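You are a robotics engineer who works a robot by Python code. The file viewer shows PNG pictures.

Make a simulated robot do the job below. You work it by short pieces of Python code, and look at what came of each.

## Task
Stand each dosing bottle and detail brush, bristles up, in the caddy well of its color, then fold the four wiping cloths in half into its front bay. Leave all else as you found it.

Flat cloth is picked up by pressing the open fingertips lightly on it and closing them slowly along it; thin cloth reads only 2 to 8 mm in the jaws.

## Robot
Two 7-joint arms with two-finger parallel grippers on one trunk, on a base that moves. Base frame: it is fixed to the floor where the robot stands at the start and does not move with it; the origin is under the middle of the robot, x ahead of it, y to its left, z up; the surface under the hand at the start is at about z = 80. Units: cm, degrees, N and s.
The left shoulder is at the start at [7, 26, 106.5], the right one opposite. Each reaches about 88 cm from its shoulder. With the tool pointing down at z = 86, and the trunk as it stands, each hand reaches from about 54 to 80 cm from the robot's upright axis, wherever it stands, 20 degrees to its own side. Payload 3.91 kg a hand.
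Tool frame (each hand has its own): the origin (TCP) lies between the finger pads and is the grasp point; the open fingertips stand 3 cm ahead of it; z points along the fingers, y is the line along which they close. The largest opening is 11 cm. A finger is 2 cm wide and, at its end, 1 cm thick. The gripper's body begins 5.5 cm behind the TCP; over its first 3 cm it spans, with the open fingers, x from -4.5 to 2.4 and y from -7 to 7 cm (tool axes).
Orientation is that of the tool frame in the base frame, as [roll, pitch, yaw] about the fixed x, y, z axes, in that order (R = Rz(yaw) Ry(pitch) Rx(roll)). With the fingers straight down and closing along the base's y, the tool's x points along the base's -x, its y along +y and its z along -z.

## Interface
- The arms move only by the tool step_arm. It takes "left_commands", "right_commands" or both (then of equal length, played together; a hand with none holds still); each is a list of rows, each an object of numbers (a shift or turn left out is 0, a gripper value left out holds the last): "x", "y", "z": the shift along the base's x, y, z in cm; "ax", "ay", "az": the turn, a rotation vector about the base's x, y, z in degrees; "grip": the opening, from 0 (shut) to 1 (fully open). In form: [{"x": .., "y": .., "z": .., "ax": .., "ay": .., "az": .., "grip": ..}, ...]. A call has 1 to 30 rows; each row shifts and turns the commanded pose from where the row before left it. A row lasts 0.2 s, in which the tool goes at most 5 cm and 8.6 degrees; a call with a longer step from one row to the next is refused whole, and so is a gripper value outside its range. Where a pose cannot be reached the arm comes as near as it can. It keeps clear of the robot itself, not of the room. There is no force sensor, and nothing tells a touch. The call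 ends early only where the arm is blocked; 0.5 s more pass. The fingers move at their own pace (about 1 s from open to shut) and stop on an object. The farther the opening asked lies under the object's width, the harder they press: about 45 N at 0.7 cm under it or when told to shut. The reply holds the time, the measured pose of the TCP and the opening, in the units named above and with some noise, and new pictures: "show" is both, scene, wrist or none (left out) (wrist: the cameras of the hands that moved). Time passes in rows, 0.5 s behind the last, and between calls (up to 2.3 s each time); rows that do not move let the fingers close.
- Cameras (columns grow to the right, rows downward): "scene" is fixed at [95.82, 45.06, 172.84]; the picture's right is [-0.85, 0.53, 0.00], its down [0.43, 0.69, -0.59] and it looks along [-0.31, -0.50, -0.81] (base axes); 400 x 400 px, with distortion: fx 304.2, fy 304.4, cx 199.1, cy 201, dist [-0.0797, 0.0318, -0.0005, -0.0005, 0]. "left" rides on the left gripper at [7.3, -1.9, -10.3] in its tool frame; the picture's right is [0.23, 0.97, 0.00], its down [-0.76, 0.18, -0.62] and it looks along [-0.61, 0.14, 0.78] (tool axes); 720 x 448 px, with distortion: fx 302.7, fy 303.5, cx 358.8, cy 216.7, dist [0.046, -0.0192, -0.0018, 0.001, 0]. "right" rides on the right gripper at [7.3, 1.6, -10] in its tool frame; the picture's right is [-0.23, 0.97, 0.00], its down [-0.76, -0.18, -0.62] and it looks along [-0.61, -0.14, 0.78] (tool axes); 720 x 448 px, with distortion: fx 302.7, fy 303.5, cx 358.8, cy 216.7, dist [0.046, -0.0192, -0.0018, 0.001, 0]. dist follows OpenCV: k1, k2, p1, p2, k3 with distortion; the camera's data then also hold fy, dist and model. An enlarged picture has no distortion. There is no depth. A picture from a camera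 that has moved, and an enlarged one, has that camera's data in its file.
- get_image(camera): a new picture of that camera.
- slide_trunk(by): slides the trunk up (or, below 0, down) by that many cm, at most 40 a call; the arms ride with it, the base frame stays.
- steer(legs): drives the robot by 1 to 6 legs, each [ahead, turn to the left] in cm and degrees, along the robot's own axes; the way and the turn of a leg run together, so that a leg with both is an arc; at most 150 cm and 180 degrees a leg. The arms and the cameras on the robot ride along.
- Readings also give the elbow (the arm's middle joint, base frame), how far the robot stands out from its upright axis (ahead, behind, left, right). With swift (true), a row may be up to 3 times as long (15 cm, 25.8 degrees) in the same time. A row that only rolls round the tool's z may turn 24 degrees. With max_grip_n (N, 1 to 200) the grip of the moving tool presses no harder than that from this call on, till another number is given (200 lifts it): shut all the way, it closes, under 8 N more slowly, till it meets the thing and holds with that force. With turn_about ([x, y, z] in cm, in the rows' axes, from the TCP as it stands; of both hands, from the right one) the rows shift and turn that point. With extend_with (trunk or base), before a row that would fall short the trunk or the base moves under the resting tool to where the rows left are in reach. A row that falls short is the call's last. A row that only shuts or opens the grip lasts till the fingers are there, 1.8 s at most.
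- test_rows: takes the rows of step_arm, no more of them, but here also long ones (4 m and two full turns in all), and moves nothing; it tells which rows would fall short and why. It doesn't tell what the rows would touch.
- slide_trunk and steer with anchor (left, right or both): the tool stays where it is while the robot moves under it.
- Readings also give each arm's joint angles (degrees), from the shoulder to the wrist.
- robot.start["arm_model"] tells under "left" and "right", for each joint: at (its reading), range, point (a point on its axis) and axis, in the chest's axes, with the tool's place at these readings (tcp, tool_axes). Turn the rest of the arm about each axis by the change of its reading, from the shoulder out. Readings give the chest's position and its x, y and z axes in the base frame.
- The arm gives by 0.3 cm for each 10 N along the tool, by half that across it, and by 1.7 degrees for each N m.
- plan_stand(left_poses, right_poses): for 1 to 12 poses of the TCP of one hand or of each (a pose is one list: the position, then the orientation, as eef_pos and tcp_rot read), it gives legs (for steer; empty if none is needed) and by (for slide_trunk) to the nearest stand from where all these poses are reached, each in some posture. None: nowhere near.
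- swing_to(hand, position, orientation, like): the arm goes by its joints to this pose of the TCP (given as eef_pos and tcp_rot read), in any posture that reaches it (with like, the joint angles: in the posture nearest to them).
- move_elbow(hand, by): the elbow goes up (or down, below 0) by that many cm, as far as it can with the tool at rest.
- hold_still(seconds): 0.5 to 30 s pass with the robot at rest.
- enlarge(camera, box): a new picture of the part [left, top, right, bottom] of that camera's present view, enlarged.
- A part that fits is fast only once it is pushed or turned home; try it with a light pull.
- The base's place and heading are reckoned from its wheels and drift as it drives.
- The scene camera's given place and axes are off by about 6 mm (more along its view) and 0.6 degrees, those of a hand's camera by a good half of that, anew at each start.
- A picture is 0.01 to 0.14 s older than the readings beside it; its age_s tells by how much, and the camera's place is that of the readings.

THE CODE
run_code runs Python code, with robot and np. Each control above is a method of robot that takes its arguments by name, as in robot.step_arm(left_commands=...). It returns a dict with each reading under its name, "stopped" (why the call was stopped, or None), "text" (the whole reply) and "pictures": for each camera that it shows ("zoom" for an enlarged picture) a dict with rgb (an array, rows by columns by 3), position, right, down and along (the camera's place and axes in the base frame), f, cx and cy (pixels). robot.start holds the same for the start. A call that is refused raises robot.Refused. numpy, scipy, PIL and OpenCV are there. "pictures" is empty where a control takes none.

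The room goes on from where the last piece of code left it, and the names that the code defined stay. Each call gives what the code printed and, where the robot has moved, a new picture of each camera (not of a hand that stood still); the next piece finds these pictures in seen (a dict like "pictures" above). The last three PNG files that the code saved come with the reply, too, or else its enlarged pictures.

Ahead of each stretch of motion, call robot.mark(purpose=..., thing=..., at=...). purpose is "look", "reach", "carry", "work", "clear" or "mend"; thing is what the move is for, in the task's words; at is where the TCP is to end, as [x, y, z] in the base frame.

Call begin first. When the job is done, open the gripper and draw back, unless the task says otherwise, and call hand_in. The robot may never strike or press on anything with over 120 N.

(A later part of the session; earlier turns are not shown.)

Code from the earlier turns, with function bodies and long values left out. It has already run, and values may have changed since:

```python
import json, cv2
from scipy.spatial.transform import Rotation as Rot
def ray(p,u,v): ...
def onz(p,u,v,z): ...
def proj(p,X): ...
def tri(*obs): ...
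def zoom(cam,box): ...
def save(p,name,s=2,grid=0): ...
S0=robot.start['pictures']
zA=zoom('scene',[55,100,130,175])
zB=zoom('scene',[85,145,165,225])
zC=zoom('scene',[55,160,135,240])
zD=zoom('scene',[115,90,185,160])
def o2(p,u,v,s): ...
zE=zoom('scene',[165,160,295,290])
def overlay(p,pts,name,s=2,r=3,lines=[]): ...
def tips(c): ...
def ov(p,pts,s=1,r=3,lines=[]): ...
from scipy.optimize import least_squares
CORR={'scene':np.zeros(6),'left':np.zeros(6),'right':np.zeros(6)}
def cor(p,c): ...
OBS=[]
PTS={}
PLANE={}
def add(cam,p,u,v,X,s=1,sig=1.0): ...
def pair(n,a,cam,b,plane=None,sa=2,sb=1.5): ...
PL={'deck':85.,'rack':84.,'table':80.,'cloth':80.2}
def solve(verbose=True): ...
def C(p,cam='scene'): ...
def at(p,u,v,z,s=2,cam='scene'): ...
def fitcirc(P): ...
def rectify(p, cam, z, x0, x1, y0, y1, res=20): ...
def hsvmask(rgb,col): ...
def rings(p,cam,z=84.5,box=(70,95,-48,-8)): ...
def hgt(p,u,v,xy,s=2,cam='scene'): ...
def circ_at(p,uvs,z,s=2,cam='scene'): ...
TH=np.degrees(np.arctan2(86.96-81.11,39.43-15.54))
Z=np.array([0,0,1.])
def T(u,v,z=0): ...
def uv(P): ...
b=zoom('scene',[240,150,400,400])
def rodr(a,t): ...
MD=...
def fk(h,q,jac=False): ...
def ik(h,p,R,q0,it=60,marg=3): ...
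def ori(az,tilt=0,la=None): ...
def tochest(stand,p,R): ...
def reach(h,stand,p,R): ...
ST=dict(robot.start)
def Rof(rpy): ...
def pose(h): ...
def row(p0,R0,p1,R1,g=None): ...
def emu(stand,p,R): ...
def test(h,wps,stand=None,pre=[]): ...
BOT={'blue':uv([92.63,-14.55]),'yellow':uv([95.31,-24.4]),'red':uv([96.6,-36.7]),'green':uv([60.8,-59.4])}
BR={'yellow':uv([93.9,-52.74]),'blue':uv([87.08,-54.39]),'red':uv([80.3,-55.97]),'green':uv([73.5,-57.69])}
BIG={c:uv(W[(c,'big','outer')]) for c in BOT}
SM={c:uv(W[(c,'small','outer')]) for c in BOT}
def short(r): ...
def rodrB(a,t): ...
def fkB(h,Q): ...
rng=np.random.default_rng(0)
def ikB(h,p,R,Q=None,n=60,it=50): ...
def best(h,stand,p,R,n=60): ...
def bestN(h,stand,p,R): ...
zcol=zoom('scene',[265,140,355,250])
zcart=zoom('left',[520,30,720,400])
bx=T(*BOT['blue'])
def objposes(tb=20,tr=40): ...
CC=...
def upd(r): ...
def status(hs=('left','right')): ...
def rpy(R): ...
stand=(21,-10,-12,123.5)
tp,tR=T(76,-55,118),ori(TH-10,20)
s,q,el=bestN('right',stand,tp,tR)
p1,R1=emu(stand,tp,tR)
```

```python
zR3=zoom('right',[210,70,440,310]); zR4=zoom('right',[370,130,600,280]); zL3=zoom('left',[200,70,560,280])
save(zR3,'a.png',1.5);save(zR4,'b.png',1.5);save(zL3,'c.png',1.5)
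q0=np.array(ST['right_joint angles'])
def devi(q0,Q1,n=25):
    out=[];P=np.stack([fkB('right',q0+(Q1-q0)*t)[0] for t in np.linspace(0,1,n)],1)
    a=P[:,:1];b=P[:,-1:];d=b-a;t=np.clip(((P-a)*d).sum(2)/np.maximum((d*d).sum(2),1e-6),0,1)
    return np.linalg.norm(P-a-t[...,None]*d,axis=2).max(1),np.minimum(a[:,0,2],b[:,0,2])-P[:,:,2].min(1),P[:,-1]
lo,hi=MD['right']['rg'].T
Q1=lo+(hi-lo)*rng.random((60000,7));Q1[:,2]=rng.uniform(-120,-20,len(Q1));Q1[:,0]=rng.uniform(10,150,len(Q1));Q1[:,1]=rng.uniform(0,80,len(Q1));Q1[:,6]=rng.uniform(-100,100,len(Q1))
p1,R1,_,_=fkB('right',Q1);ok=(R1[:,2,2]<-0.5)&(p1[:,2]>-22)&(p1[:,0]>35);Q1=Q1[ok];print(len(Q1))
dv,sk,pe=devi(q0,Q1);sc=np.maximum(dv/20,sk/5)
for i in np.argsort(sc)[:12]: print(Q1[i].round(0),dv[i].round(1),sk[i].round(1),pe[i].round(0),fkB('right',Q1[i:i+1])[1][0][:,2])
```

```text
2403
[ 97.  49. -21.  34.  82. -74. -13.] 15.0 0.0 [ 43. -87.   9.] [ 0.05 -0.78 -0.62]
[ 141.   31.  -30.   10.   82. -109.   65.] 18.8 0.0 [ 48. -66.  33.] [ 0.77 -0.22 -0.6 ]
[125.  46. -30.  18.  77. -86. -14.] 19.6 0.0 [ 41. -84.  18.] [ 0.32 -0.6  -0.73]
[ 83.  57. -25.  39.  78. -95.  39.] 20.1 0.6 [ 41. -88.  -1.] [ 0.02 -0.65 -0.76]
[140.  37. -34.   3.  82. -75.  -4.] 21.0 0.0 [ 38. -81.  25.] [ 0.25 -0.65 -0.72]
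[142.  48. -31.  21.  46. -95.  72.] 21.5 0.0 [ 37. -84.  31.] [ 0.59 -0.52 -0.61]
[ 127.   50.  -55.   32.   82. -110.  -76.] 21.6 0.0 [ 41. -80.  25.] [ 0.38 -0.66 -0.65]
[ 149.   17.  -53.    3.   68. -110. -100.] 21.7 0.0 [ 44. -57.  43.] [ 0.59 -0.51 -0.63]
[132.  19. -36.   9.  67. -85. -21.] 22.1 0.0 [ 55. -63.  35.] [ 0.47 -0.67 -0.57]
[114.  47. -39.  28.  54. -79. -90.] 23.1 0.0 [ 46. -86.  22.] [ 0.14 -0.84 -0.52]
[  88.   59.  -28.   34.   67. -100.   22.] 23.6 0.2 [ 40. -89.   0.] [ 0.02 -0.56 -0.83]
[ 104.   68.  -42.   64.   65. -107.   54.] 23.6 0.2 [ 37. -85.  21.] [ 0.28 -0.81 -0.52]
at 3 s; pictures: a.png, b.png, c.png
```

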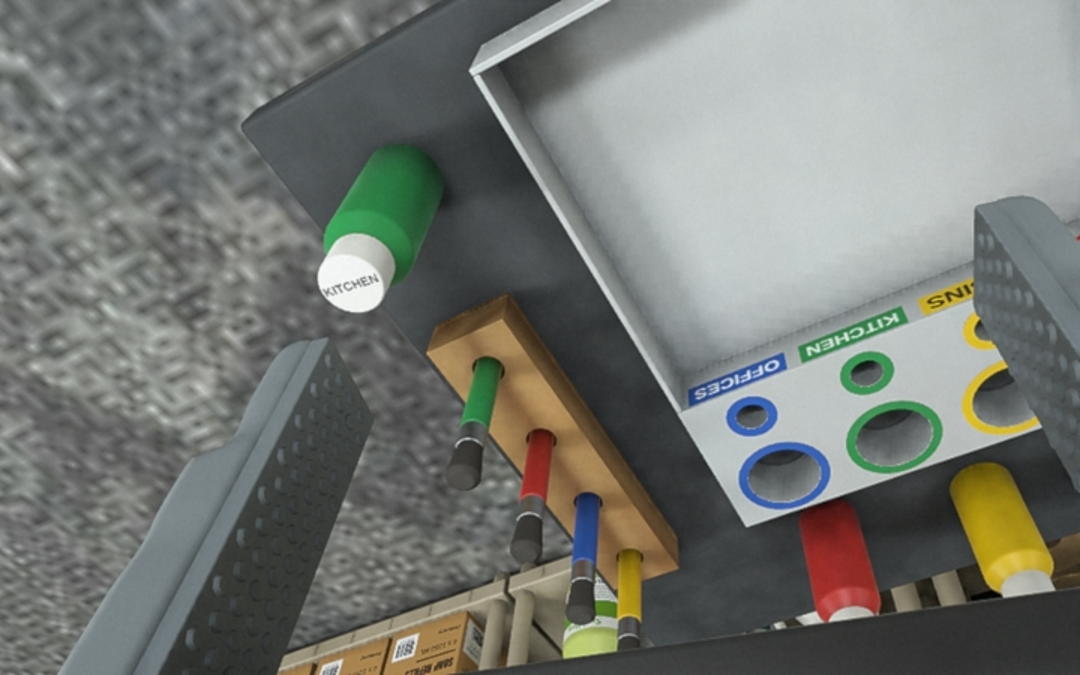

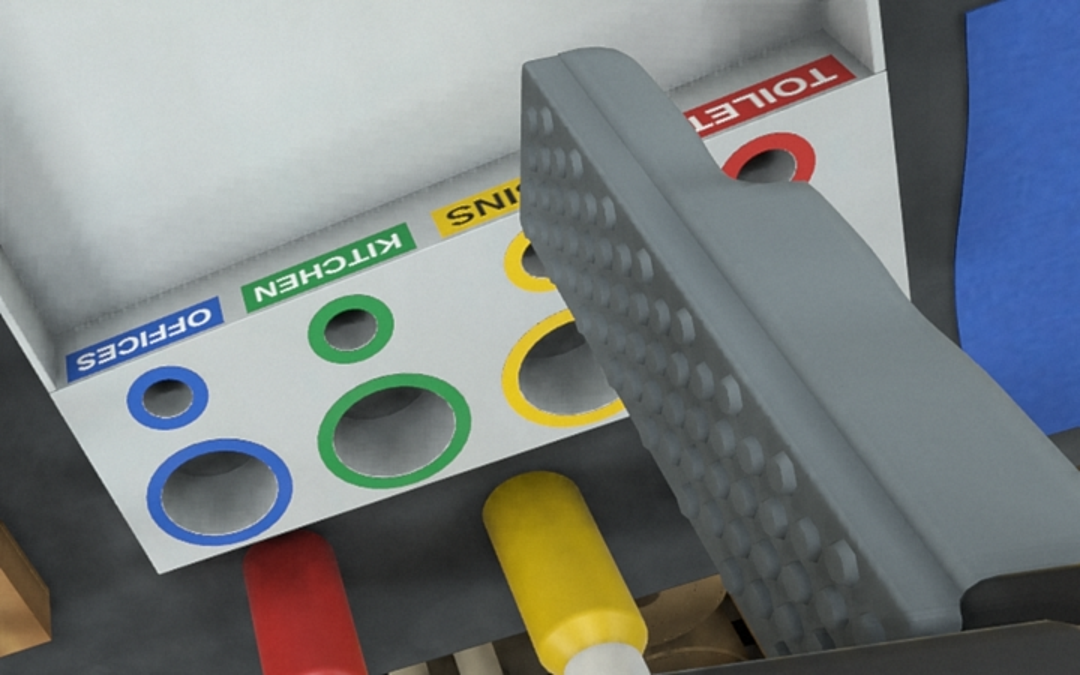

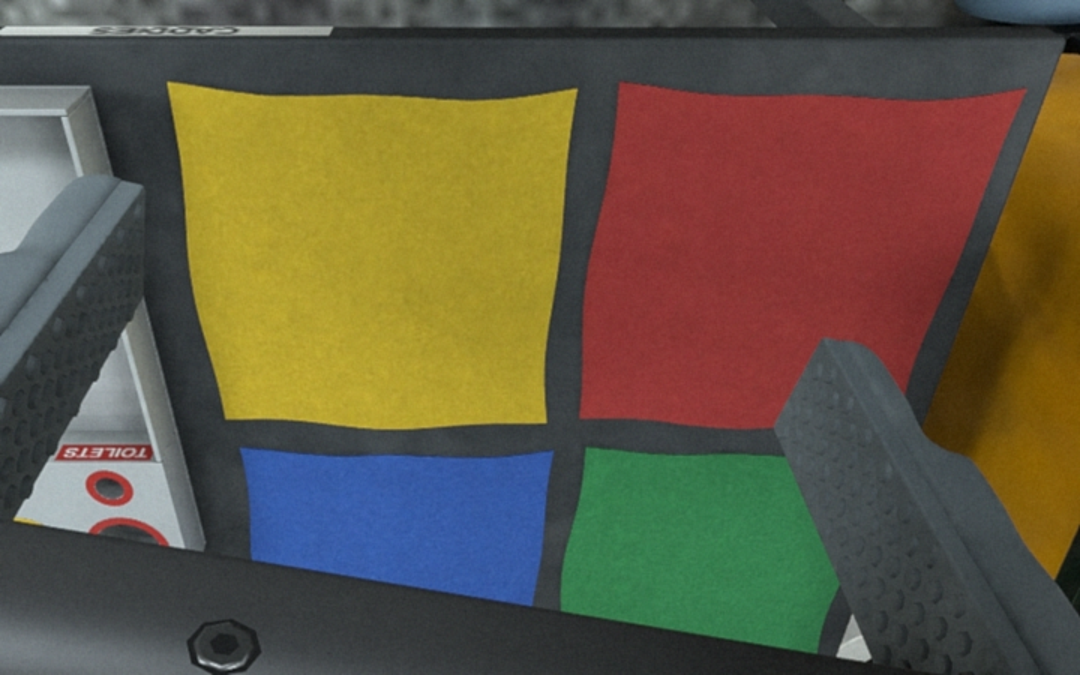

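```python
for n,p_,u,v in [('cc',zR3,473,71),('bs',zR3,752,416),('gs',zR3,867,373),('dc',zR3,682,413),('rk1',zR3,500,327),('rk2',zR3,427,353),('rkb',zR3,508,294),('bs',zR4,168,398),('gs',zR4,351,329),('dc',zR4,52,393)]:
    add('right',p_,u,v,n,1.5,1.5)
pair('bb',(zB,156,263),'right',(zR4,220,491),'deck');pair('gb',(zB,285,378),'right',(zR4,395,430),'deck')
pair('dc2',(zB,11,254),'right',(zR4,160,574),'deck');pair('dc3',(zE,22,247),'right',(zR4,886,71),'deck')
pair('b1',(zE,60,356),'right',(zR4,967,12),'cloth');add('left',zL3,241,448,'b1',1.5,1.5)
pair('y1',(zE,373,95),'left',(zL3,167,82),'cloth');pair('b2',(zE,376,636),'left',(zL3,554,451),'cloth')
pair('rs',(zB,701,526),'left',(zL3,109,488),'deck')
pair('gcap',(zD,246,148),'right',(zR3,351,283))
for n,u,v in [('y2',577,89),('y3',547,423),('y4',225,419),('r1',620,82),('r2',580,418),('r3',1027,89),('g1',586,447)]: add('left',zL3,u,v,n,1.5,1.5)
solve();print(PTS['gcap'],PTS['bb'],PTS['rs'])
res=[]
for x in(66,70,74,78):
  for y in(-35,-45,-55):
    for z in(-12,0):
      for tl in(20,40):
        pc=np.array([x,y,z]);Rc=ori(np.degrees(np.arctan2(y+26,x-7)),tl)
        Q,e,mg,P=ikB('right',pc,Rc,n=80)
        A=Q[(e<.1)&(Q[:,2]>100)&(Q[:,0]>60)];B=Q[(e<.1)&(Q[:,2]<-80)&(mg>3)&(Q[:,0]>30)]
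        if len(A) and len(B):
            bestv=min(((*[float(w[i]) for w in devi(a_,B)[:2]],a_.round(0).tolist(),B[i].round(0).tolist()) for a_ in A[:4] for i in [int(np.argmin(np.maximum(devi(a_,B)[0]/20,devi(a_,B)[1]/5)))]),key=lambda t:max(t[0]/20,t[1]/5))
            res.append((x,y,z,tl,round(bestv[0],1),round(bestv[1],1),*bestv[2:]))
for r_ in sorted(res,key=lambda t:max(t[4]/20,t[5]/5))[:14]: print(r_)
```

```text
cost 19.745117768185164 {'scene': array([-0.08,  0.5 ,  0.55, -0.84,  0.46,  0.4 ]), 'left': array([-0.2 , -0.04, -0.05,  0.08,  0.39, -0.24]), 'right': array([ 0.1 , -0.67, -0.12,  0.06, -0.29, -0.08])} {'deck': np.float64(84.4224210877494), 'rack': np.float64(83.4759348465672), 'table': np.float64(79.9467116535301), 'cloth': np.float64(80.15643045477503)} sd [0.35 0.34 0.21 0.18 0.17 0.11 0.05 0.05 0.07 0.13 0.11 0.14 0.05 0.05
 0.07 0.12 0.16 0.13 0.1  0.11 0.13 0.12]
scene [ 51.63 -36.15 101.12] [-0.58 -1.62]
right rk1 [ 1.33 -3.23]
[ 60.84 -59.16  92.8 ] [ 86.89 -39.38  84.41] [ 74.95 -16.98  84.42]
(78, -55, -12, 40, 49.4, 0.0, [102.0, 8.0, 102.0, 37.0, 55.0, 1.0, 62.0], [97.0, 36.0, -80.0, 30.0, -62.0, -18.0, -82.0])
(78, -55, 0, 40, 51.6, 0.0, [113.0, 19.0, 125.0, 16.0, 54.0, 33.0, 56.0], [113.0, 22.0, -142.0, 15.0, -54.0, 33.0, -57.0])
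(74, -45, -12, 20, 51.8, 0.0, [104.0, 12.0, 108.0, 16.0, 78.0, 19.0, 74.0], [105.0, 19.0, -115.0, 16.0, -78.0, 19.0, -74.0])
(70, -55, -12, 20, 54.2, 0.0, [106.0, 16.0, 104.0, 27.0, 76.0, 16.0, 68.0], [105.0, 28.0, -109.0, 14.0, -80.0, 11.0, -78.0])
(78, -45, 0, 40, 55.1, 0.0, [114.0, -0.0, 101.0, 41.0, 65.0, 5.0, 60.0], [109.0, 28.0, -81.0, 31.0, -74.0, -18.0, -78.0])
(74, -55, 0, 40, 58.7, 0.0, [116.0, 6.0, 103.0, 46.0, 62.0, 8.0, 54.0], [110.0, 37.0, -83.0, 35.0, -76.0, -20.0, -76.0])
(78, -35, 0, 40, 66.0, 0.0, [117.0, -12.0, 108.0, 53.0, 63.0, 5.0, 52.0], [109.0, 26.0, -85.0, 46.0, -76.0, -15.0, -67.0])
(78, -45, -12, 40, 66.0, 0.0, [106.0, -6.0, 108.0, 56.0, 53.0, -3.0, 50.0], [99.0, 36.0, -89.0, 52.0, -64.0, -18.0, -65.0])
(74, -45, 0, 40, 68.9, 0.0, [119.0, -7.0, 106.0, 62.0, 61.0, 4.0, 46.0], [109.0, 37.0, -80.0, 53.0, -81.0, -21.0, -63.0])
(66, -55, 0, 20, 69.7, 0.0, [120.0, 15.0, 107.0, 34.0, 82.0, 29.0, 64.0], [125.0, 30.0, -135.0, 35.0, -81.0, 30.0, -64.0])
(74, -45, -12, 40, 70.2, 0.0, [107.0, -11.0, 105.0, 71.0, 56.0, -9.0, 44.0], [96.0, 43.0, -81.0, 66.0, -71.0, -25.0, -59.0])
(70, -45, 0, 20, 71.4, 0.0, [118.0, 8.0, 110.0, 30.0, 84.0, 27.0, 68.0], [125.0, 23.0, -139.0, 42.0, -73.0, 36.0, -56.0])
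(70, -55, 0, 40, 72.5, 0.0, [122.0, 1.0, 111.0, 66.0, 55.0, 9.0, 40.0], [112.0, 46.0, -86.0, 55.0, -81.0, -20.0, -62.0])
(74, -55, -12, 40, 72.8, 0.0, [117.0, 7.0, 135.0, 64.0, 31.0, 10.0, 27.0], [96.0, 46.0, -81.0, 53.0, -67.0, -23.0, -68.0])
at 3 s; pictures: none, as the robot has not moved
```

```python
def cost(Q,q3max):
    dv,sk,pe=devi(q0,Q,17);p1,R1,_,_=fkB('right',Q)
    mg=np.minimum(Q-lo,hi-Q).min(1)
    return np.linalg.norm(pe-[45,-60,-5],axis=1)+40*(1+R1[:,2,2])+10*np.maximum(dv-17.5,0)+10*np.maximum(sk-3,0)+2*np.maximum(Q[:,2]-q3max,0)+3*np.maximum(8-mg,0)+0.03*np.abs(Q[:,6]),dv,sk,pe,R1
for q3max in(-10,-30,-50):
    mu=np.array([97,49,-21,34,70,-74,-13.]);sg=np.full(7,20.)
    for it in range(35):
        Q=np.clip(mu+sg*rng.standard_normal((500,7)),lo,hi);c_=cost(Q,q3max)[0];E=Q[np.argsort(c_)[:50]];mu=E.mean(0);sg=0.5*sg+0.6*E.std(0)
    c_,dv,sk,pe,R1=cost(mu[None],q3max);print(q3max,mu.round(0),dv,sk,pe,R1[0][:,2],R1[0][:,0],fkB('right',mu[None])[3][0,3])
```

```text
-10 [  81.   57.  -10.   44.   75. -106.   -0.] [17.38] [1.2] [[ 43.76 -85.52  -0.63]] [ 0.33 -0.45 -0.83] [ 0.55  0.81 -0.22] [ 28.13 -57.53  -0.08]
-30 [ 100.   65.  -30.   42.   76. -106.   -1.] [17.45] [0.] [[ 35.39 -89.28   9.25]] [ 0.26 -0.61 -0.75] [ 0.65  0.69 -0.33] [ 23.9  -59.52   5.68]
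-50 [129.  56. -50.  32.  76. -91.   3.] [17.44] [0.] [[ 30.8  -88.34  24.86]] [ 0.17 -0.8  -0.58] [ 0.8   0.46 -0.4 ] [ 23.59 -56.07  16.18]
at 3 s; pictures: none, as the robot has not moved
```

```python
cp=np.array(ST['chest position'])
cands=[]
for pc,Rc in [((52,-65,-8),ori(-30,20))]:
    Q,e,mg,P=ikB('right',np.array(pc,float),Rc,n=150)
    ok=(e<.1)&(Q[:,2]<-10)&(mg>8)&(Q[:,0]>0);Q=Q[ok];dv,sk,pe=devi(q0,Q);i=dv.argmin();print(Q[i],dv[i]);cands.append(Q[i])
cands+=[np.array([81,57,-10,44,75,-106,0.])]
robot.mark(purpose='reach',thing='green dosing bottle',at=T(*BOT['green'],93).tolist())
for q in cands:
    p1,R1=fk('right',q)
    try:
        r=upd(robot.swing_to(hand='right',position=(cp+p1).tolist(),orientation=rpy(R1),like=q.tolist()));status();break
    except robot.Refused as e: print('refused',e)
```

```text
Traceback (most recent call last):
  File "code23", line 6, in <module>
    ok=(e<.1)&(Q[:,2]<-10)&(mg>8)&(Q[:,0]>0);Q=Q[ok];dv,sk,pe=devi(q0,Q);i=dv.argmin();print(Q[i],dv[i]);cands.append(Q[i])
                                                                           ~~~~~~~~~^^
ValueError: attempt to get argmin of an empty sequence
at 3 s; pictures: none, as the robot has not moved
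```

```python
cands=[]
for pc,Rc in [((50,-68,-12),ori(-40,30))]:
    Q,e,mg,P=ikB('right',np.array(pc,float),Rc,n=200)
    ok=(e<.1)&(Q[:,2]<-10)&(mg>8)&(Q[:,0]>0)&(Q[:,1]<100);Q=Q[ok]
    if len(Q):
        dv,sk,pe=devi(q0,Q);i=dv.argmin();print(Q[i],dv[i]);cands.append(Q[i])
cands+=[np.array([81,57,-10,44,75,-106,0.])]
robot.mark(purpose='reach',thing='green dosing bottle',at=T(*BOT['green'],93).tolist())
for q in cands:
    p1,R1=fk('right',q)
    try:
        r=upd(robot.swing_to(hand='right',position=(cp+p1).tolist(),orientation=rpy(R1),like=q.tolist()));status();break
    except robot.Refused as e: print('refused',e)
```

```text
[ 142.71   73.14 -137.1    88.38  -75.25   -9.66  -40.64] 87.90961005035012
left [ 31.09  -6.18 127.84] [180.0, 0.0, -179.9] w 11.0 [137.1, 5.5, -78.4, 112.6, -82.2, 48.7, -154.2] elb [ 37.8   18.13 151.7 ]
right [ 32.44 -78.03 111.45] [179.9, -30.2, -40.0] w 11.0 [139.4, 74.0, -131.9, 88.1, -77.1, -11.2, -41.2] elb [  1.64 -63.93 131.7 ]
t 17.3 base [-0.11, 0.22, 0.4] chest [0.0, -0.07, 123.48]
at 17 s; pictures: scene, right
```

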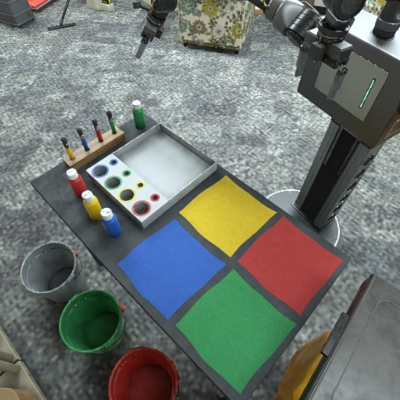

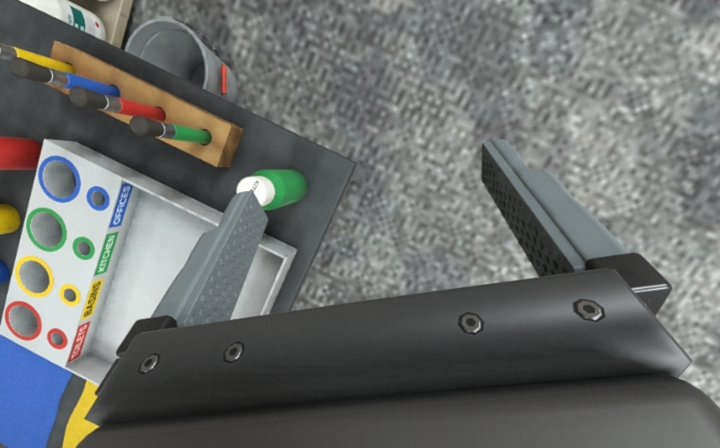

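```python
zR5=zoom('right',[0,130,200,370]);zR6=zoom('right',[0,20,380,240])
def ringobs(p,cam,verbose=False):
    # find ring centres in a picture; returns {name:(u,v)} pixel of the centre
    im,xs,ys=rectify(p,cam,PL['deck'],70,95,-48,-8);out={}
    for col in('blue','green','yellow','red'):
        m=hsvmask(im,col);cs,h=cv2.findContours(m,cv2.RETR_CCOMP,cv2.CHAIN_APPROX_NONE)
        for c,hh in zip(cs,h[0] if h is not None else []):
            if len(c)<100 or hh[3]>=0: continue
            c=c[:,0];P=np.c_[xs[c[:,1]],ys[c[:,0]]];ce,r=fitcirc(P);e=np.std(np.linalg.norm(P-ce,axis=1))
            if e<0.06 and (abs(r-1.72)<.15 or abs(r-3.28)<.15):
                n=col[0]+('b' if r>2.1 else 's');out[n]=(proj(C(p,cam),[*ce,PL['deck']])[0],ce,r)
    return out
for p_,cam in[(zB,'scene'),(zR5,'right')]:
    o=ringobs(p_,cam)
    for n,(px,ce,r_) in o.items():
        print(cam,n,ce,round(r_,2))
        if n not in PTS: PTS[n]=np.r_[ce,PL['deck']];PLANE[n]='deck'
        add(cam,p_,px[0],px[1],n,1,0.7 if cam=='scene' else 1.5)
solve()
save(zR6,'a.png',1.5)
for stand in[(21,-10,-12,123.5),(21,-10,-20,123.5)]:
    w=[(T(*BOT['green'],100),ori(TH-40,20)),(T(*BOT['green'],93),ori(TH-40,20)),(T(*BIG['green'],100),ori(TH-5,20))]
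    for c in('yellow','red','blue'):
        w+=[(T(*BOT[c],100),ori(TH-10,20)),(T(*BOT[c],93),ori(TH-10,20)),(T(*BIG[c],101),ori(TH-5,20)),(T(*BIG[c],93),ori(TH-5,20))]
    for c in('green','red','yellow'):
        w+=[(T(*BR[c],98),ori(TH-20,40)),(T(*BR[c],89),ori(TH-20,40)),(T(*SM[c],98),ori(TH,40)),(T(*SM[c],89),ori(TH,40))]
    print(stand,short(test('right',w,stand)))
```

```text
scene bs [ 80.81 -40.9 ] 1.74
scene bb [ 86.92 -39.42] 3.3
scene gs [ 78.86 -32.94] 1.7
scene gb [ 84.97 -31.45] 3.27
scene ys [ 76.91 -24.98] 1.73
scene yb [ 83.02 -23.5 ] 3.3
scene rs [ 74.96 -17.02] 1.72
scene rb [ 81.07 -15.53] 3.28
right bs [ 80.77 -41.17] 1.75
right bb [ 86.89 -39.68] 3.32
right gs [ 78.84 -33.21] 1.73
right gb [ 84.96 -31.73] 3.29
right ys [ 76.92 -25.25] 1.77
right yb [ 83.04 -23.76] 3.34
right rs [ 75.   -17.29] 1.75
right rb [ 81.12 -15.79] 3.31
cost 21.528059731710098 {'scene': array([-0.01,  0.44,  0.46, -0.88,  0.4 ,  0.43]), 'left': array([-0.19, -0.04, -0.05,  0.08,  0.36, -0.24]), 'right': array([ 0.13, -0.69, -0.13, -0.01, -0.38, -0.15])} {'deck': np.float64(84.4084524027175), 'rack': np.float64(83.4765255498023), 'table': np.float64(79.90918294608726), 'cloth': np.float64(80.10244563011499)} sd [0.33 0.3  0.19 0.15 0.16 0.1  0.04 0.05 0.07 0.12 0.09 0.14 0.04 0.04
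 0.07 0.08 0.06 0.11 0.08 0.1  0.11 0.1 ]
scene [ 51.63 -36.15 101.12] [-0.27 -1.55]
right rk1 [ 1.52 -3.28]
Traceback (most recent call last):
  File "code25", line 28, in <module>
    print(stand,short(test('right',w,stand)))
                      ~~~~^^^^^^^^^^^^^^^^^
  File "code12", line 19, in test
    return robot.test_rows(**{h+'_commands':rows})
           ~~~~~~~~~~~~~~~^^^^^^^^^^^^^^^^^^^^^^^^
Refused: row 24 goes too far
at 17 s; pictures: scene, a.png
```

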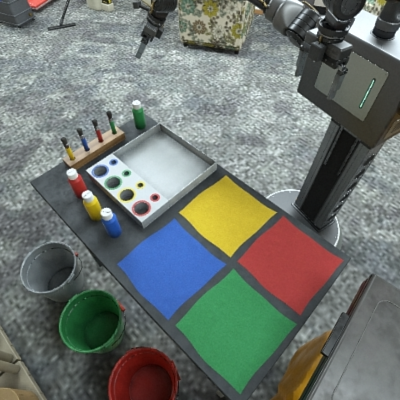

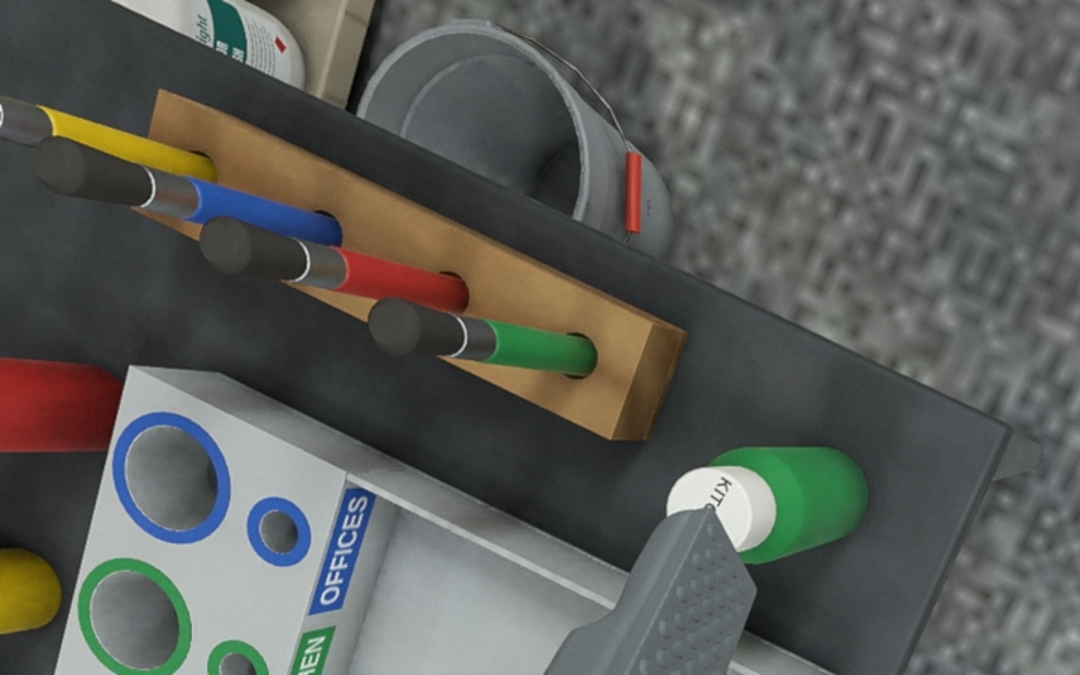

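```python
for stand in[(21,-10,-12,123.5),(21,-10,-20,123.5)]:
    w=[(T(*BOT['green'],100),ori(TH-40,20)),(T(*BOT['green'],93),ori(TH-40,20)),(T(*BIG['green'],100),ori(TH-5,20))]
    for c in('yellow','red','blue'):
        w+=[(T(*BOT[c],100),ori(TH-10,20)),(T(*BOT[c],93),ori(TH-10,20)),(T(*BIG[c],101),ori(TH-5,20)),(T(*BIG[c],93),ori(TH-5,20))]
    print(stand,short(test('right',w,stand)));w=[]
    for c in('green','red','yellow'):
        w+=[(T(*BR[c],98),ori(TH-20,40)),(T(*BR[c],89),ori(TH-20,40)),(T(*SM[c],98),ori(TH,40)),(T(*SM[c],89),ori(TH,40))]
    print(stand,short(test('right',w,stand)))
pl,Rl=pose('left')
def testcloth(pos,zc,k,hd,half=9,laz=-90):
    s=(*pos,hd,zc);u,v=CC[k]
    a=test('right',[(T(u,v-half,z),ori(TH-90)) for z in(100,83,100)],s,[(np.array([55,-25,100.]),ori(-60))])['text'][:150]
    b=test('left',[(T(u,v+half,z),ori(TH+laz)) for z in(100,83,100)],s,[(np.array([50,15,105.]),ori(laz*1.4))])['text'][:150]
    print(k,hd,'|',a,'|',b)
for k,hs in{'yellow':(-10,0),'red':(30,),'blue':(-5,),'green':(15,),'bayfar':(-42,),'baynear':(-42,)}.items():
    for hd in hs: testcloth((21,-10),123.5,k,hd)
```

```text
(21, -10, -12, 123.5) right hand would fall short: row 1 (row 1: joint 3, 5 at its end (1 is at the shoulder); short by 7.6 cm and 5.0 degrees; another posture of the arm reaches the last pose; with extend_with the robot looks for a place from which the rows are in reach)
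(21, -10, -12, 123.5) every row is in reach
(21, -10, -20, 123.5) every row is in reach
(21, -10, -20, 123.5) every row is in reach
yellow -10 | right hand would fall short: row 2, 3, 4 (row 2: the arm would meet the other arm; short by 2.8 cm and 2.0 degrees; the last pose is in reach with the | every row is in reach
yellow 0 | every row is in reach | every row is in reach
red 30 | right hand would fall short: row 2, 3, 4 (row 2: the arm would meet the other arm; short by 5.4 cm and 11.0 degrees; the last pose is in reach with th | every row is in reach
blue -5 | every row is in reach | every row is in reach
green 15 | every row is in reach | every row is in reach
bayfar -42 | every row is in reach | every row is in reach
baynear -42 | every row is in reach | every row is in reach
at 17 s; pictures: scene
```

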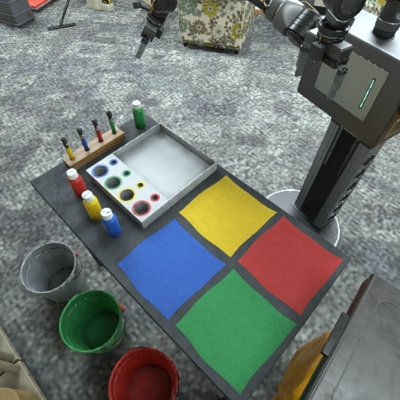

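```python
def sim(x,y,h,legs):
    for a,t in legs:
        t_=np.radians(t);ch=a*(np.sinc(t_/2/np.pi));x+=ch*np.cos(np.radians(h)+t_/2);y+=ch*np.sin(np.radians(h)+t_/2);h+=t
    return np.array([x,y,h])
def heading(): a=np.array(ST['chest axes'])[0];return np.degrees(np.arctan2(a[1],a[0]))
print(heading(),ST['robot x, y, heading'])
tg=np.r_[T(21,-10)[:2],TH-18]
s=least_squares(lambda x: sim(0,0,heading(),[[x[0],x[1]],[x[0],x[2]]])-tg,[12,-20,15]).x;legs=[[s[0],s[1]],[s[0],s[2]]];print(legs)
robot.mark(purpose='reach',thing='green dosing bottle',at=T(*BOT['green'],93).tolist())
r=upd(robot.steer(legs=[[float(a),float(b)] for a,b in legs]));status();print(heading(),uv(ST['chest position']))
```

```text
0.0 [-0.11, 0.22, 0.4]
[[np.float64(11.686762395837283), np.float64(-21.285398838650707)], [np.float64(11.686762395837283), np.float64(17.044798667130983)]]
left [ 51.48 -18.02 127.77] [180.0, -0.1, 176.3] w 11.0 [137.0, 5.5, -78.3, 112.6, -82.2, 48.7, -154.1] elb [ 59.56   5.7  151.7 ]
right [ 48.01 -89.79 111.43] [179.8, -29.9, -43.7] w 11.0 [139.1, 73.9, -131.6, 87.8, -77.2, -10.9, -41.4] elb [ 18.06 -73.81 131.7 ]
t 20.2 base [22.43, -4.74, -3.9] chest [22.59, -4.58, 123.47]
-3.8415146095301482 [ 20.85  -9.82 123.47]
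at 20 s; pictures: scene, right, left
```

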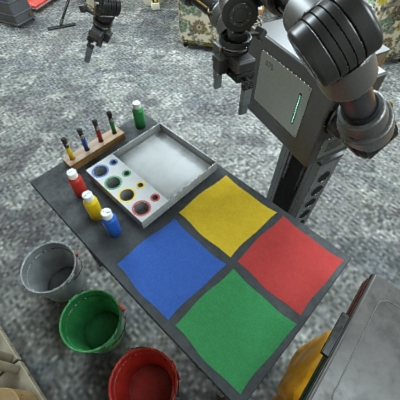

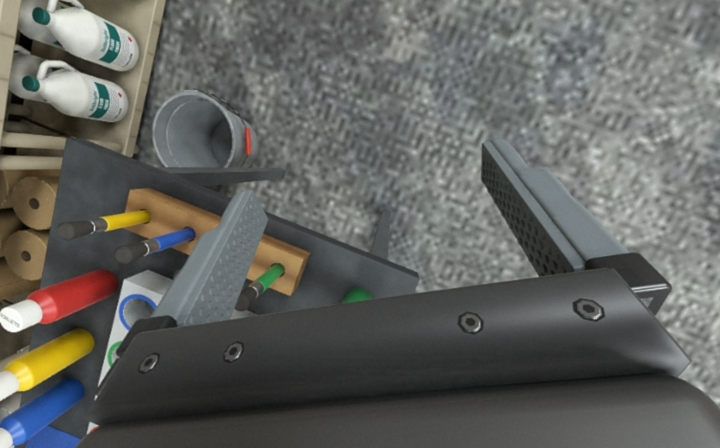

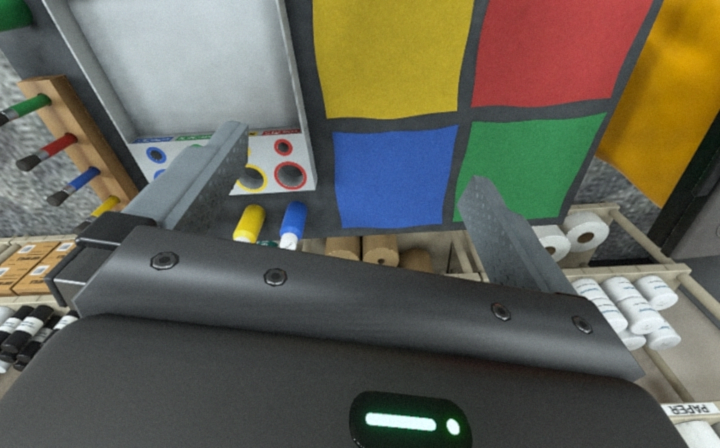

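```python
print(seen['scene']['position'],seen['scene']['right'])
EP=1;DR={0:np.zeros(3),1:np.zeros(3)};CEN=T(21,-10)
def drf(d):
    R=rodr(Z,np.radians(d[2]));return R,CEN-R@CEN+[d[0],d[1],0]
def totrue(p,R=None,ep=None):
    A,t=drf(DR[EP if ep is None else ep]);return A@np.array(p)+t if R is None else (A@np.array(p)+t,A@R)
def torep(p,R=None):
    A,t=drf(DR[EP]);return A.T@(np.array(p)-t) if R is None else (A.T@(np.array(p)-t),A.T@R)
def Cx(p,cam,c,d):
    q=cor(p,c)
    if cam!='scene':
        A,t=drf(d);q['position']=A@q['position']+t
        for k in('right','down','along'): q[k]=A@q[k]
    return q
def C(p,cam='scene'): return Cx(p,cam,CORR[cam],DR[p.get('ep',0)])
def zoom(cam,box):
    p=dict(robot.enlarge(camera=cam,box=[int(round(x)) for x in box])['pictures']['zoom']);p['ep']=EP;return p
def snap(cam):
    p=dict(robot.get_image(camera=cam)['pictures'][cam]);p['ep']=EP;return p
# fixed xyz observations made by scene are in the reported frame of their epoch
def solve(verbose=True):
    names=list(PTS);pl=list(PL);cams=list(CORR);eps=[e for e in DR if e>0]
    x0=np.concatenate([np.concatenate([CORR[c] for c in cams]),[PL[k] for k in pl],np.concatenate([DR[e] for e in eps]),np.concatenate([PTS[n] for n in names])])
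    def unpack(x):
        Cc={c:x[6*i:6*i+6] for i,c in enumerate(cams)};P={k:x[18+i] for i,k in enumerate(pl)};o=18+len(pl)
        D={0:np.zeros(3)};D.update({e:x[o+3*i:o+3*i+3] for i,e in enumerate(eps)});o+=3*len(eps)
        Q={n:x[o+3*i:o+3*i+3] for i,n in enumerate(names)};return Cc,P,D,Q
    groups={}
    for i,o in enumerate(OBS): groups.setdefault(id(o[1]),[]).append(i)
    def f(x):
        Cc,P,D,Q=unpack(x);r=np.zeros((len(OBS),2))
        for g in groups.values():
            cam,p=OBS[g[0]][:2];d=D[p.get('ep',0)];A,t=drf(d)
            X=[Q[OBS[i][4]] if isinstance(OBS[i][4],str) else A@OBS[i][4]+t for i in g]
            r[g]=(proj(Cx(p,cam,Cc[cam],d),X)-[OBS[i][2:4] for i in g])/np.array([OBS[i][5] for i in g])[:,None]
        r=list(r.ravel())
        for n,k in PLANE.items(): r.append((Q[n][2]-P[k])/(0.1 if k=='cloth' else 0.03))
        r.append((P['cloth']-P['table']-0.2)/0.15)
        r+=list(Cc['scene']/[.6,.6,1,.6,.6,.6])
        for c in('left','right'): r+=list(Cc[c]/.35)
        for e in eps: r+=list(D[e]/2)
        return np.array(r)
    s=least_squares(f,x0,loss='soft_l1',f_scale=2,max_nfev=12);Cc,P,D,Q=unpack(s.x)
    CORR.update(Cc);PL.update(P);PTS.update(Q);DR.update(D)
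    if verbose:
        print('cost',round(s.cost,1),CORR,{k:round(float(v),2) for k,v in PL.items()},'drift',DR)
        for i,o in enumerate(OBS):
            e=s.fun[2*i:2*i+2]
            if np.abs(e).max()>2: print(o[0],o[4],e)
def addrings(p,cam,sig=1.5):
    for n,(px,ce,r_) in ringobs(p,cam).items():
        print(cam,n,'off',ce-PTS[n][:2]);add(cam,p,px[0],px[1],n,1,sig)
zL4=zoom('left',[120,80,340,220]);addrings(zL4,'left')
zL5=zoom('left',[300,50,640,250]);zR7=zoom('right',[0,150,330,360])
def ovl(p,cam,pts,name,s=1.5,lines=[]): overlay(C(p,cam),pts,name,s,3,lines)
ovl(zL5,'left',list(PTS.values()),'a.png');ovl(zR7,'right',list(PTS.values()),'b.png')
```

```text
[ 95.83  45.06 172.84] [-0.85  0.53  0.  ]
left bs off [-0.2   0.69]
left rs off [-0.29  0.61]
left rb off [-0.32  0.64]
at 20 s; pictures: a.png, b.png
```

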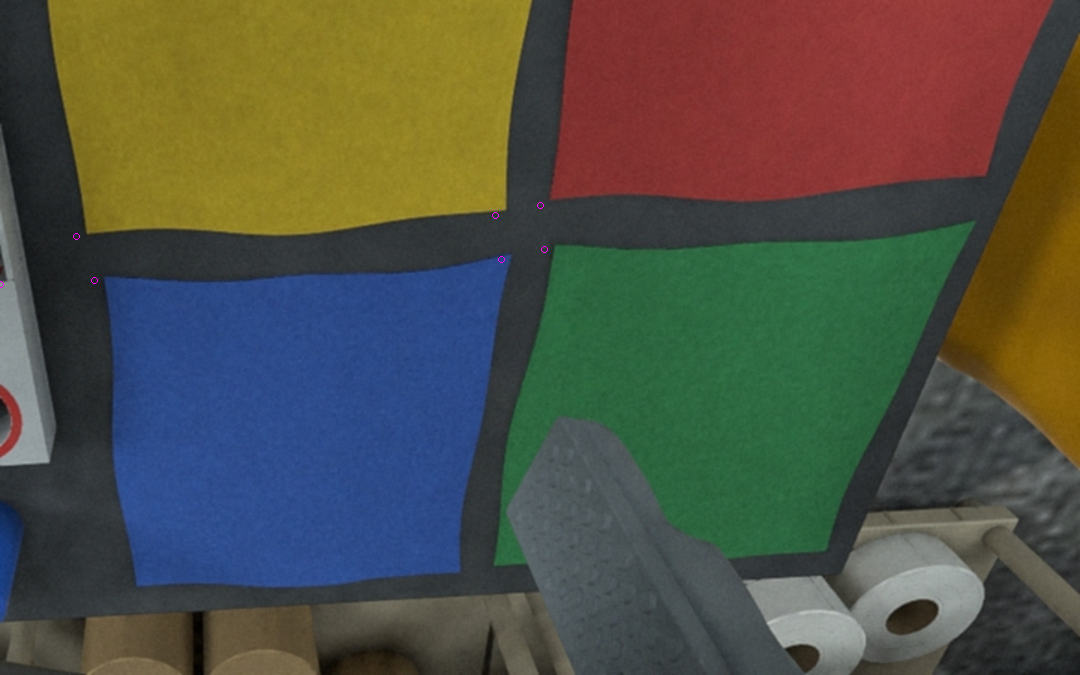

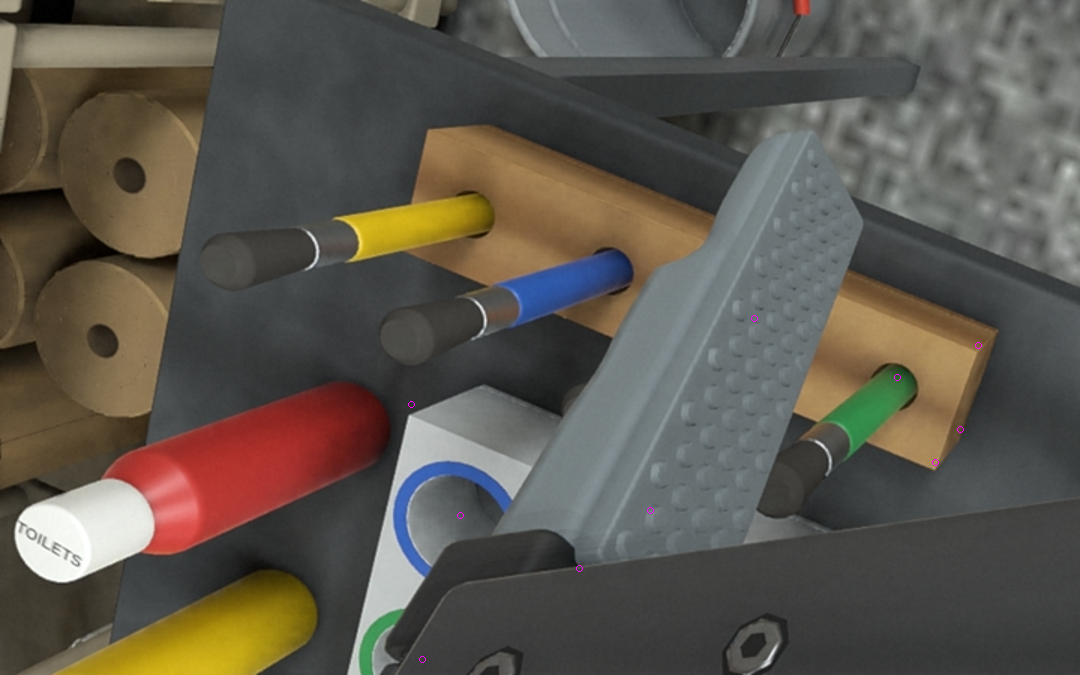

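```python
for n,u,v in[('y4',86,234),('y3',506,210),('r2',551,199),('g1',555,245),('b2',511,255),('b1',105,276)]: add('left',zL5,u,v,n,1.5,1.5)
for n,u,v in[('dc2',409,416),('rk1',933,470),('rk2',977,353)]: add('right',zR7,u,v,n,1.5,1.5)
pair_=lambda n,obs,plane=None:([add(*o[:4],n,o[4],1 if o[0]=='scene' else 1.5) for o in obs],PTS.__setitem__(n,tri(*[o2(C(o[1],o[0]),o[2],o[3],o[4]) for o in obs])[0]),PLANE.__setitem__(n,plane) if plane else None)
pair_('rcap',[('scene',zC,166,126,2),('right',zR7,53,542,1.5)])
pair_('rk3',[('scene',zA,88,626,2),('right',zR7,427,129,1.5),('right',zR6,159,89,1.5)],'rack')
solve();print(PTS['rcap'],PTS['gcap'])
from scipy.spatial.transform import Slerp
CMD={}
def sync():
    for h in('left','right'): CMD[h]=pose(h)
sync()
GR={'left':1.,'right':1.}
def plan(wps,rnd=2.5,amax=1.3,vmax=4.2,wmax=7.5):
    # wps: dict hand-> list of (p,R,grip|None,vlimit|None) in the reported frame, equal lengths
    hs=list(wps);n=len(wps[hs[0]])
    Pw={h:np.array([CMD[h][0]]+[w[0] for w in wps[h]]) for h in hs};Rw={h:Rot.from_matrix([CMD[h][1]]+[w[1] for w in wps[h]]) for h in hs}
    Gw={}
    for h in hs:
        g=[GR[h]]
        for w in wps[h]: g.append(g[-1] if len(w)<3 or w[2] is None else w[2])
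        Gw[h]=g
    vl=[min((w[3] if len(w)>3 and w[3] else vmax) for w in [wps[h][i] for h in hs]) for i in range(n)]
    L=np.array([max(max(np.linalg.norm(Pw[h][i+1]-Pw[h][i]),np.degrees((Rw[h][i+1]*Rw[h][i].inv()).magnitude())*vmax/wmax) for h in hs)+1e-4 for i in range(n)])
    S=np.r_[0,np.cumsum(L)];N=max(int(S[-1]/0.05),10);s=np.linspace(0,S[-1],N+1);ds=s[1]
    def smooth(X):
        k=min(int(rnd/ds),N//2-1)
        if k<1: return X
        Xe=np.vstack([2*X[0]-X[k:0:-1],X,2*X[-1]-X[-2:-k-2:-1]]);w=np.hanning(2*k+3)[1:-1];w/=w.sum()
        return np.stack([np.convolve(Xe[:,j],w,'valid') for j in range(X.shape[1])],1)
    PP={h:smooth(np.stack([np.interp(s,S,Pw[h][:,j]) for j in range(3)],1)) for h in hs}
    v=np.array(vl)[np.clip(np.searchsorted(S,s,side='right')-1,0,n-1)].astype(float);v[0]=v[-1]=0.25
    for i in range(1,N+1): v[i]=min(v[i],np.sqrt(v[i-1]**2+2*amax*ds))
    for i in range(N-1,-1,-1): v[i]=min(v[i],np.sqrt(v[i+1]**2+2*amax*ds))
    t=np.r_[0,np.cumsum(2*ds/(v[1:]+v[:-1]))];m=max(int(np.ceil(t[-1])),1);sk=np.interp(np.linspace(0,t[-1],m+1),t,s)
    out={}
    for h in hs:
        P=np.stack([np.interp(sk,s,PP[h][:,j]) for j in range(3)],1);Rk=Slerp(S,Rw[h])(np.clip(sk,0,S[-1])).as_matrix()
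        seg=np.clip(np.searchsorted(S,sk[:-1]+1e-9,side='right'),1,n)
        G=np.interp(sk[1:],S,Gw[h])
        rows=[row(P[i],Rk[i],P[i+1],Rk[i+1],Gw[h][seg[i]] if JUMP else G[i]) for i in range(m)];rows[-1]['grip']=float(Gw[h][-1])
        out[h]=(rows,P,Rk,Gw[h][-1])
    return out
JUMP=True
def go(right=None,left=None,check=True,dry=False,grip_n=None,**k):
    wps={h:[(*torep(w[0],w[1]),*w[2:]) for w in W_] for h,W_ in(('right',right),('left',left)) if W_}
    pl=plan(wps,**k);m=len(next(iter(pl.values()))[0])
    if check or dry:
        idx=np.unique(np.linspace(0,m,min(m,30)+1).round().astype(int))
        t=robot.test_rows(**{h+'_commands':[row(P[i],R[i],P[j],R[j]) for i,j in zip(idx[:-1],idx[1:])] for h,(rows,P,R,g) in pl.items()})['text']
        if dry or 'short' in t: print(m,'rows; test:',t);return None
    nch=int(np.ceil(m/30));cuts=np.linspace(0,m,nch+1).round().astype(int)
    for a,b in zip(cuts[:-1],cuts[1:]):
        kw={h+'_commands':pl[h][0][a:b] for h in pl}
        if grip_n: kw['max_grip_n']=grip_n
        r=upd(robot.step_arm(**kw))
        if r.get('stopped'): print(r['text']);sync();return None
    for h,(rows,P,R,g) in pl.items():
        CMD[h]=(P[-1],R[-1]);GR[h]=g;p,Rm=pose(h)
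        print(h,m,'rows ->',uv(totrue(p)),'err',p-P[-1],Rot.from_matrix(Rm@R[-1].T).as_rotvec(degrees=True),'w',ST[h+'_width'],'q',np.round(ST[h+'_joint angles']))
    return r
def grip(g,hs=('right',),n=None):
    kw={h+'_commands':[dict(grip=float(g))] for h in hs}
    if n: kw['max_grip_n']=n
    r=upd(robot.step_arm(**kw))
    for h in hs: GR[h]=g;print(h,'width',ST[h+'_width'],'err',pose(h)[0]-CMD[h][0])
def mark(purpose,thing,p): robot.mark(purpose=purpose,thing=thing,at=[float(x) for x in torep(p)])
TB=20
def tcpB(xy,R,dz=0):  # cap middle (z 91.6) lies 1.0 cm behind the fingertips
    return np.array([xy[0],xy[1],91.75+dz])-R[:,2]*2.1
Rg=ori(TH-40,TB);gx=PTS['gcap'][:2].copy()
mark('reach','green dosing bottle',tcpB(gx,Rg))
go(right=[(tcpB(gx,Rg,5.5),Rg,0.55)])
```

```text
cost 24.5 {'scene': array([ 0.06,  0.42,  0.46, -0.9 ,  0.37,  0.43]), 'left': array([-0.18, -0.03, -0.08,  0.09,  0.32, -0.28]), 'right': array([ 0.12, -0.68, -0.14, -0.01, -0.38, -0.15])} {'deck': 84.4, 'rack': 83.42, 'table': 79.89, 'cloth': 80.08} drift {0: array([0., 0., 0.]), 1: array([ 0.33, -0.3 , -0.26])}
right rk1 [ 1.26 -3.33]
[ 96.68 -36.43  92.8 ] [ 60.89 -59.26  92.76]
right 9 rows -> [ 44.32 -71.62  99.19] err [-0.17 -0.08 -0.03] [-0.08  0.04 -0.16] w 6.07 q [ 127.   80. -131.  126.  -75.  -16.  -25.]
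at 22 s; pictures: scene, right
```

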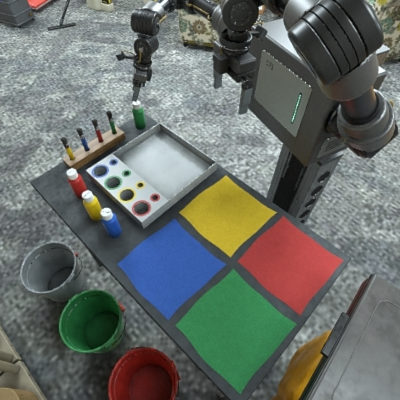

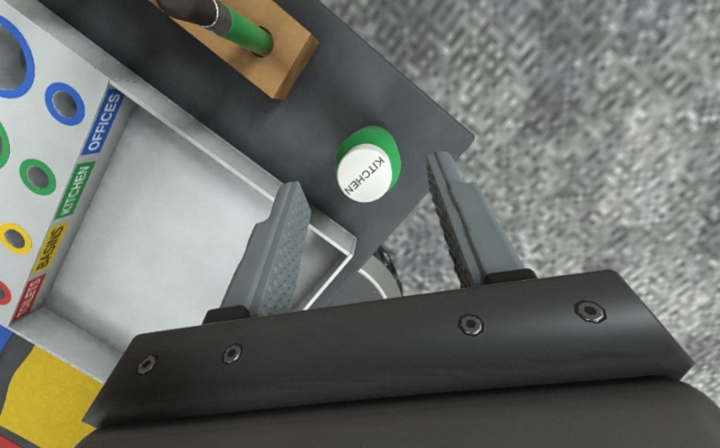

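```python
def szoom(X,size=67):
    u,v=proj(C(S0['scene']),X)[0];return zoom('scene',[u-size/2,v-size/2,u+size/2,v+size/2])
def hzoom(h,X,size=160):
    p=snap(h);u,v=proj(C(p,h),X)[0];u=np.clip(u,size/2,720-size/2);v=np.clip(v,size*.3125,448-size*.3125)
    return zoom(h,[u-size/2,v-size*.3125,u+size/2,v+size*.3125])
def tipc(h,true=True):
    p,R=pose(h);w_=ST[h+'_width']/2
    P=[p+R@[sx*.95,sy*w_,3] for sy in(-1,1) for sx in(-1,1)]
    return [totrue(x) for x in P] if true else P
def circ(c,r,n=48): a=np.linspace(0,2*np.pi,n);return np.array(c)+np.c_[r*np.cos(a),r*np.sin(a),0*a]
def capfit(p,cam,xy,z,r0=1.73):
    # edge fit of a bright disc's outline (only clear edges), in the plane z
    im,xs,ys=rectify(p,cam,z,xy[0]-3,xy[0]+3,xy[1]-3,xy[1]+3,40);g=cv2.GaussianBlur(im.min(2).astype('f'),(0,0),1.2)
    c=np.array(xy[:2],float)
    for it in range(2):
        P=[];Sg=[]
        for a in np.linspace(0,2*np.pi,90,endpoint=False):
            rr=np.arange(r0-.45,r0+.45,.0125);X=c[0]+rr*np.cos(a);Y=c[1]+rr*np.sin(a)
            v=cv2.remap(g,((ys[0]-Y)*40).astype('f')[None],((xs[0]-X)*40).astype('f')[None],cv2.INTER_LINEAR)[0];d=-np.gradient(v);i=d.argmax()
            P.append((X[i],Y[i]));Sg.append(d[i])
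        P=np.array(P);Sg=np.array(Sg)
        f=lambda x:np.linalg.norm(P-x[:2],axis=1)-x[2]
        s=least_squares(lambda x:np.r_[f(x),(x[2]-r0)*1],[*c,r0],loss='cauchy',f_scale=0.02);c=s.x[:2]
    return s.x,np.mean(np.abs(f(s.x))<0.05)
h1=hzoom('right',PTS['gcap']);print('cap',capfit(h1,'right',gx,92.76),gx)
h2=zoom('right',[0,20,330,290]);addrings(h2,'right')
s1=szoom(np.r_[gx,94]);ovl(s1,'scene',tipc('right'),'a.png',2,[circ(PTS['gcap'],1.73)])
ovl(h1,'right',tipc('right'),'b.png',1.5,[circ(PTS['gcap'],1.73)]);ovl(h2,'right',list(PTS.values()),'c.png')
```

```text
cap (array([ 60.83, -59.44,   1.66]), np.float64(0.6888888888888889)) [ 60.89 -59.26]
right bs off [-0.12 -0.09]
right gs off [-0.13 -0.07]
right ys off [-0.13 -0.04]
at 22 s; pictures: a.png, b.png, c.png
```

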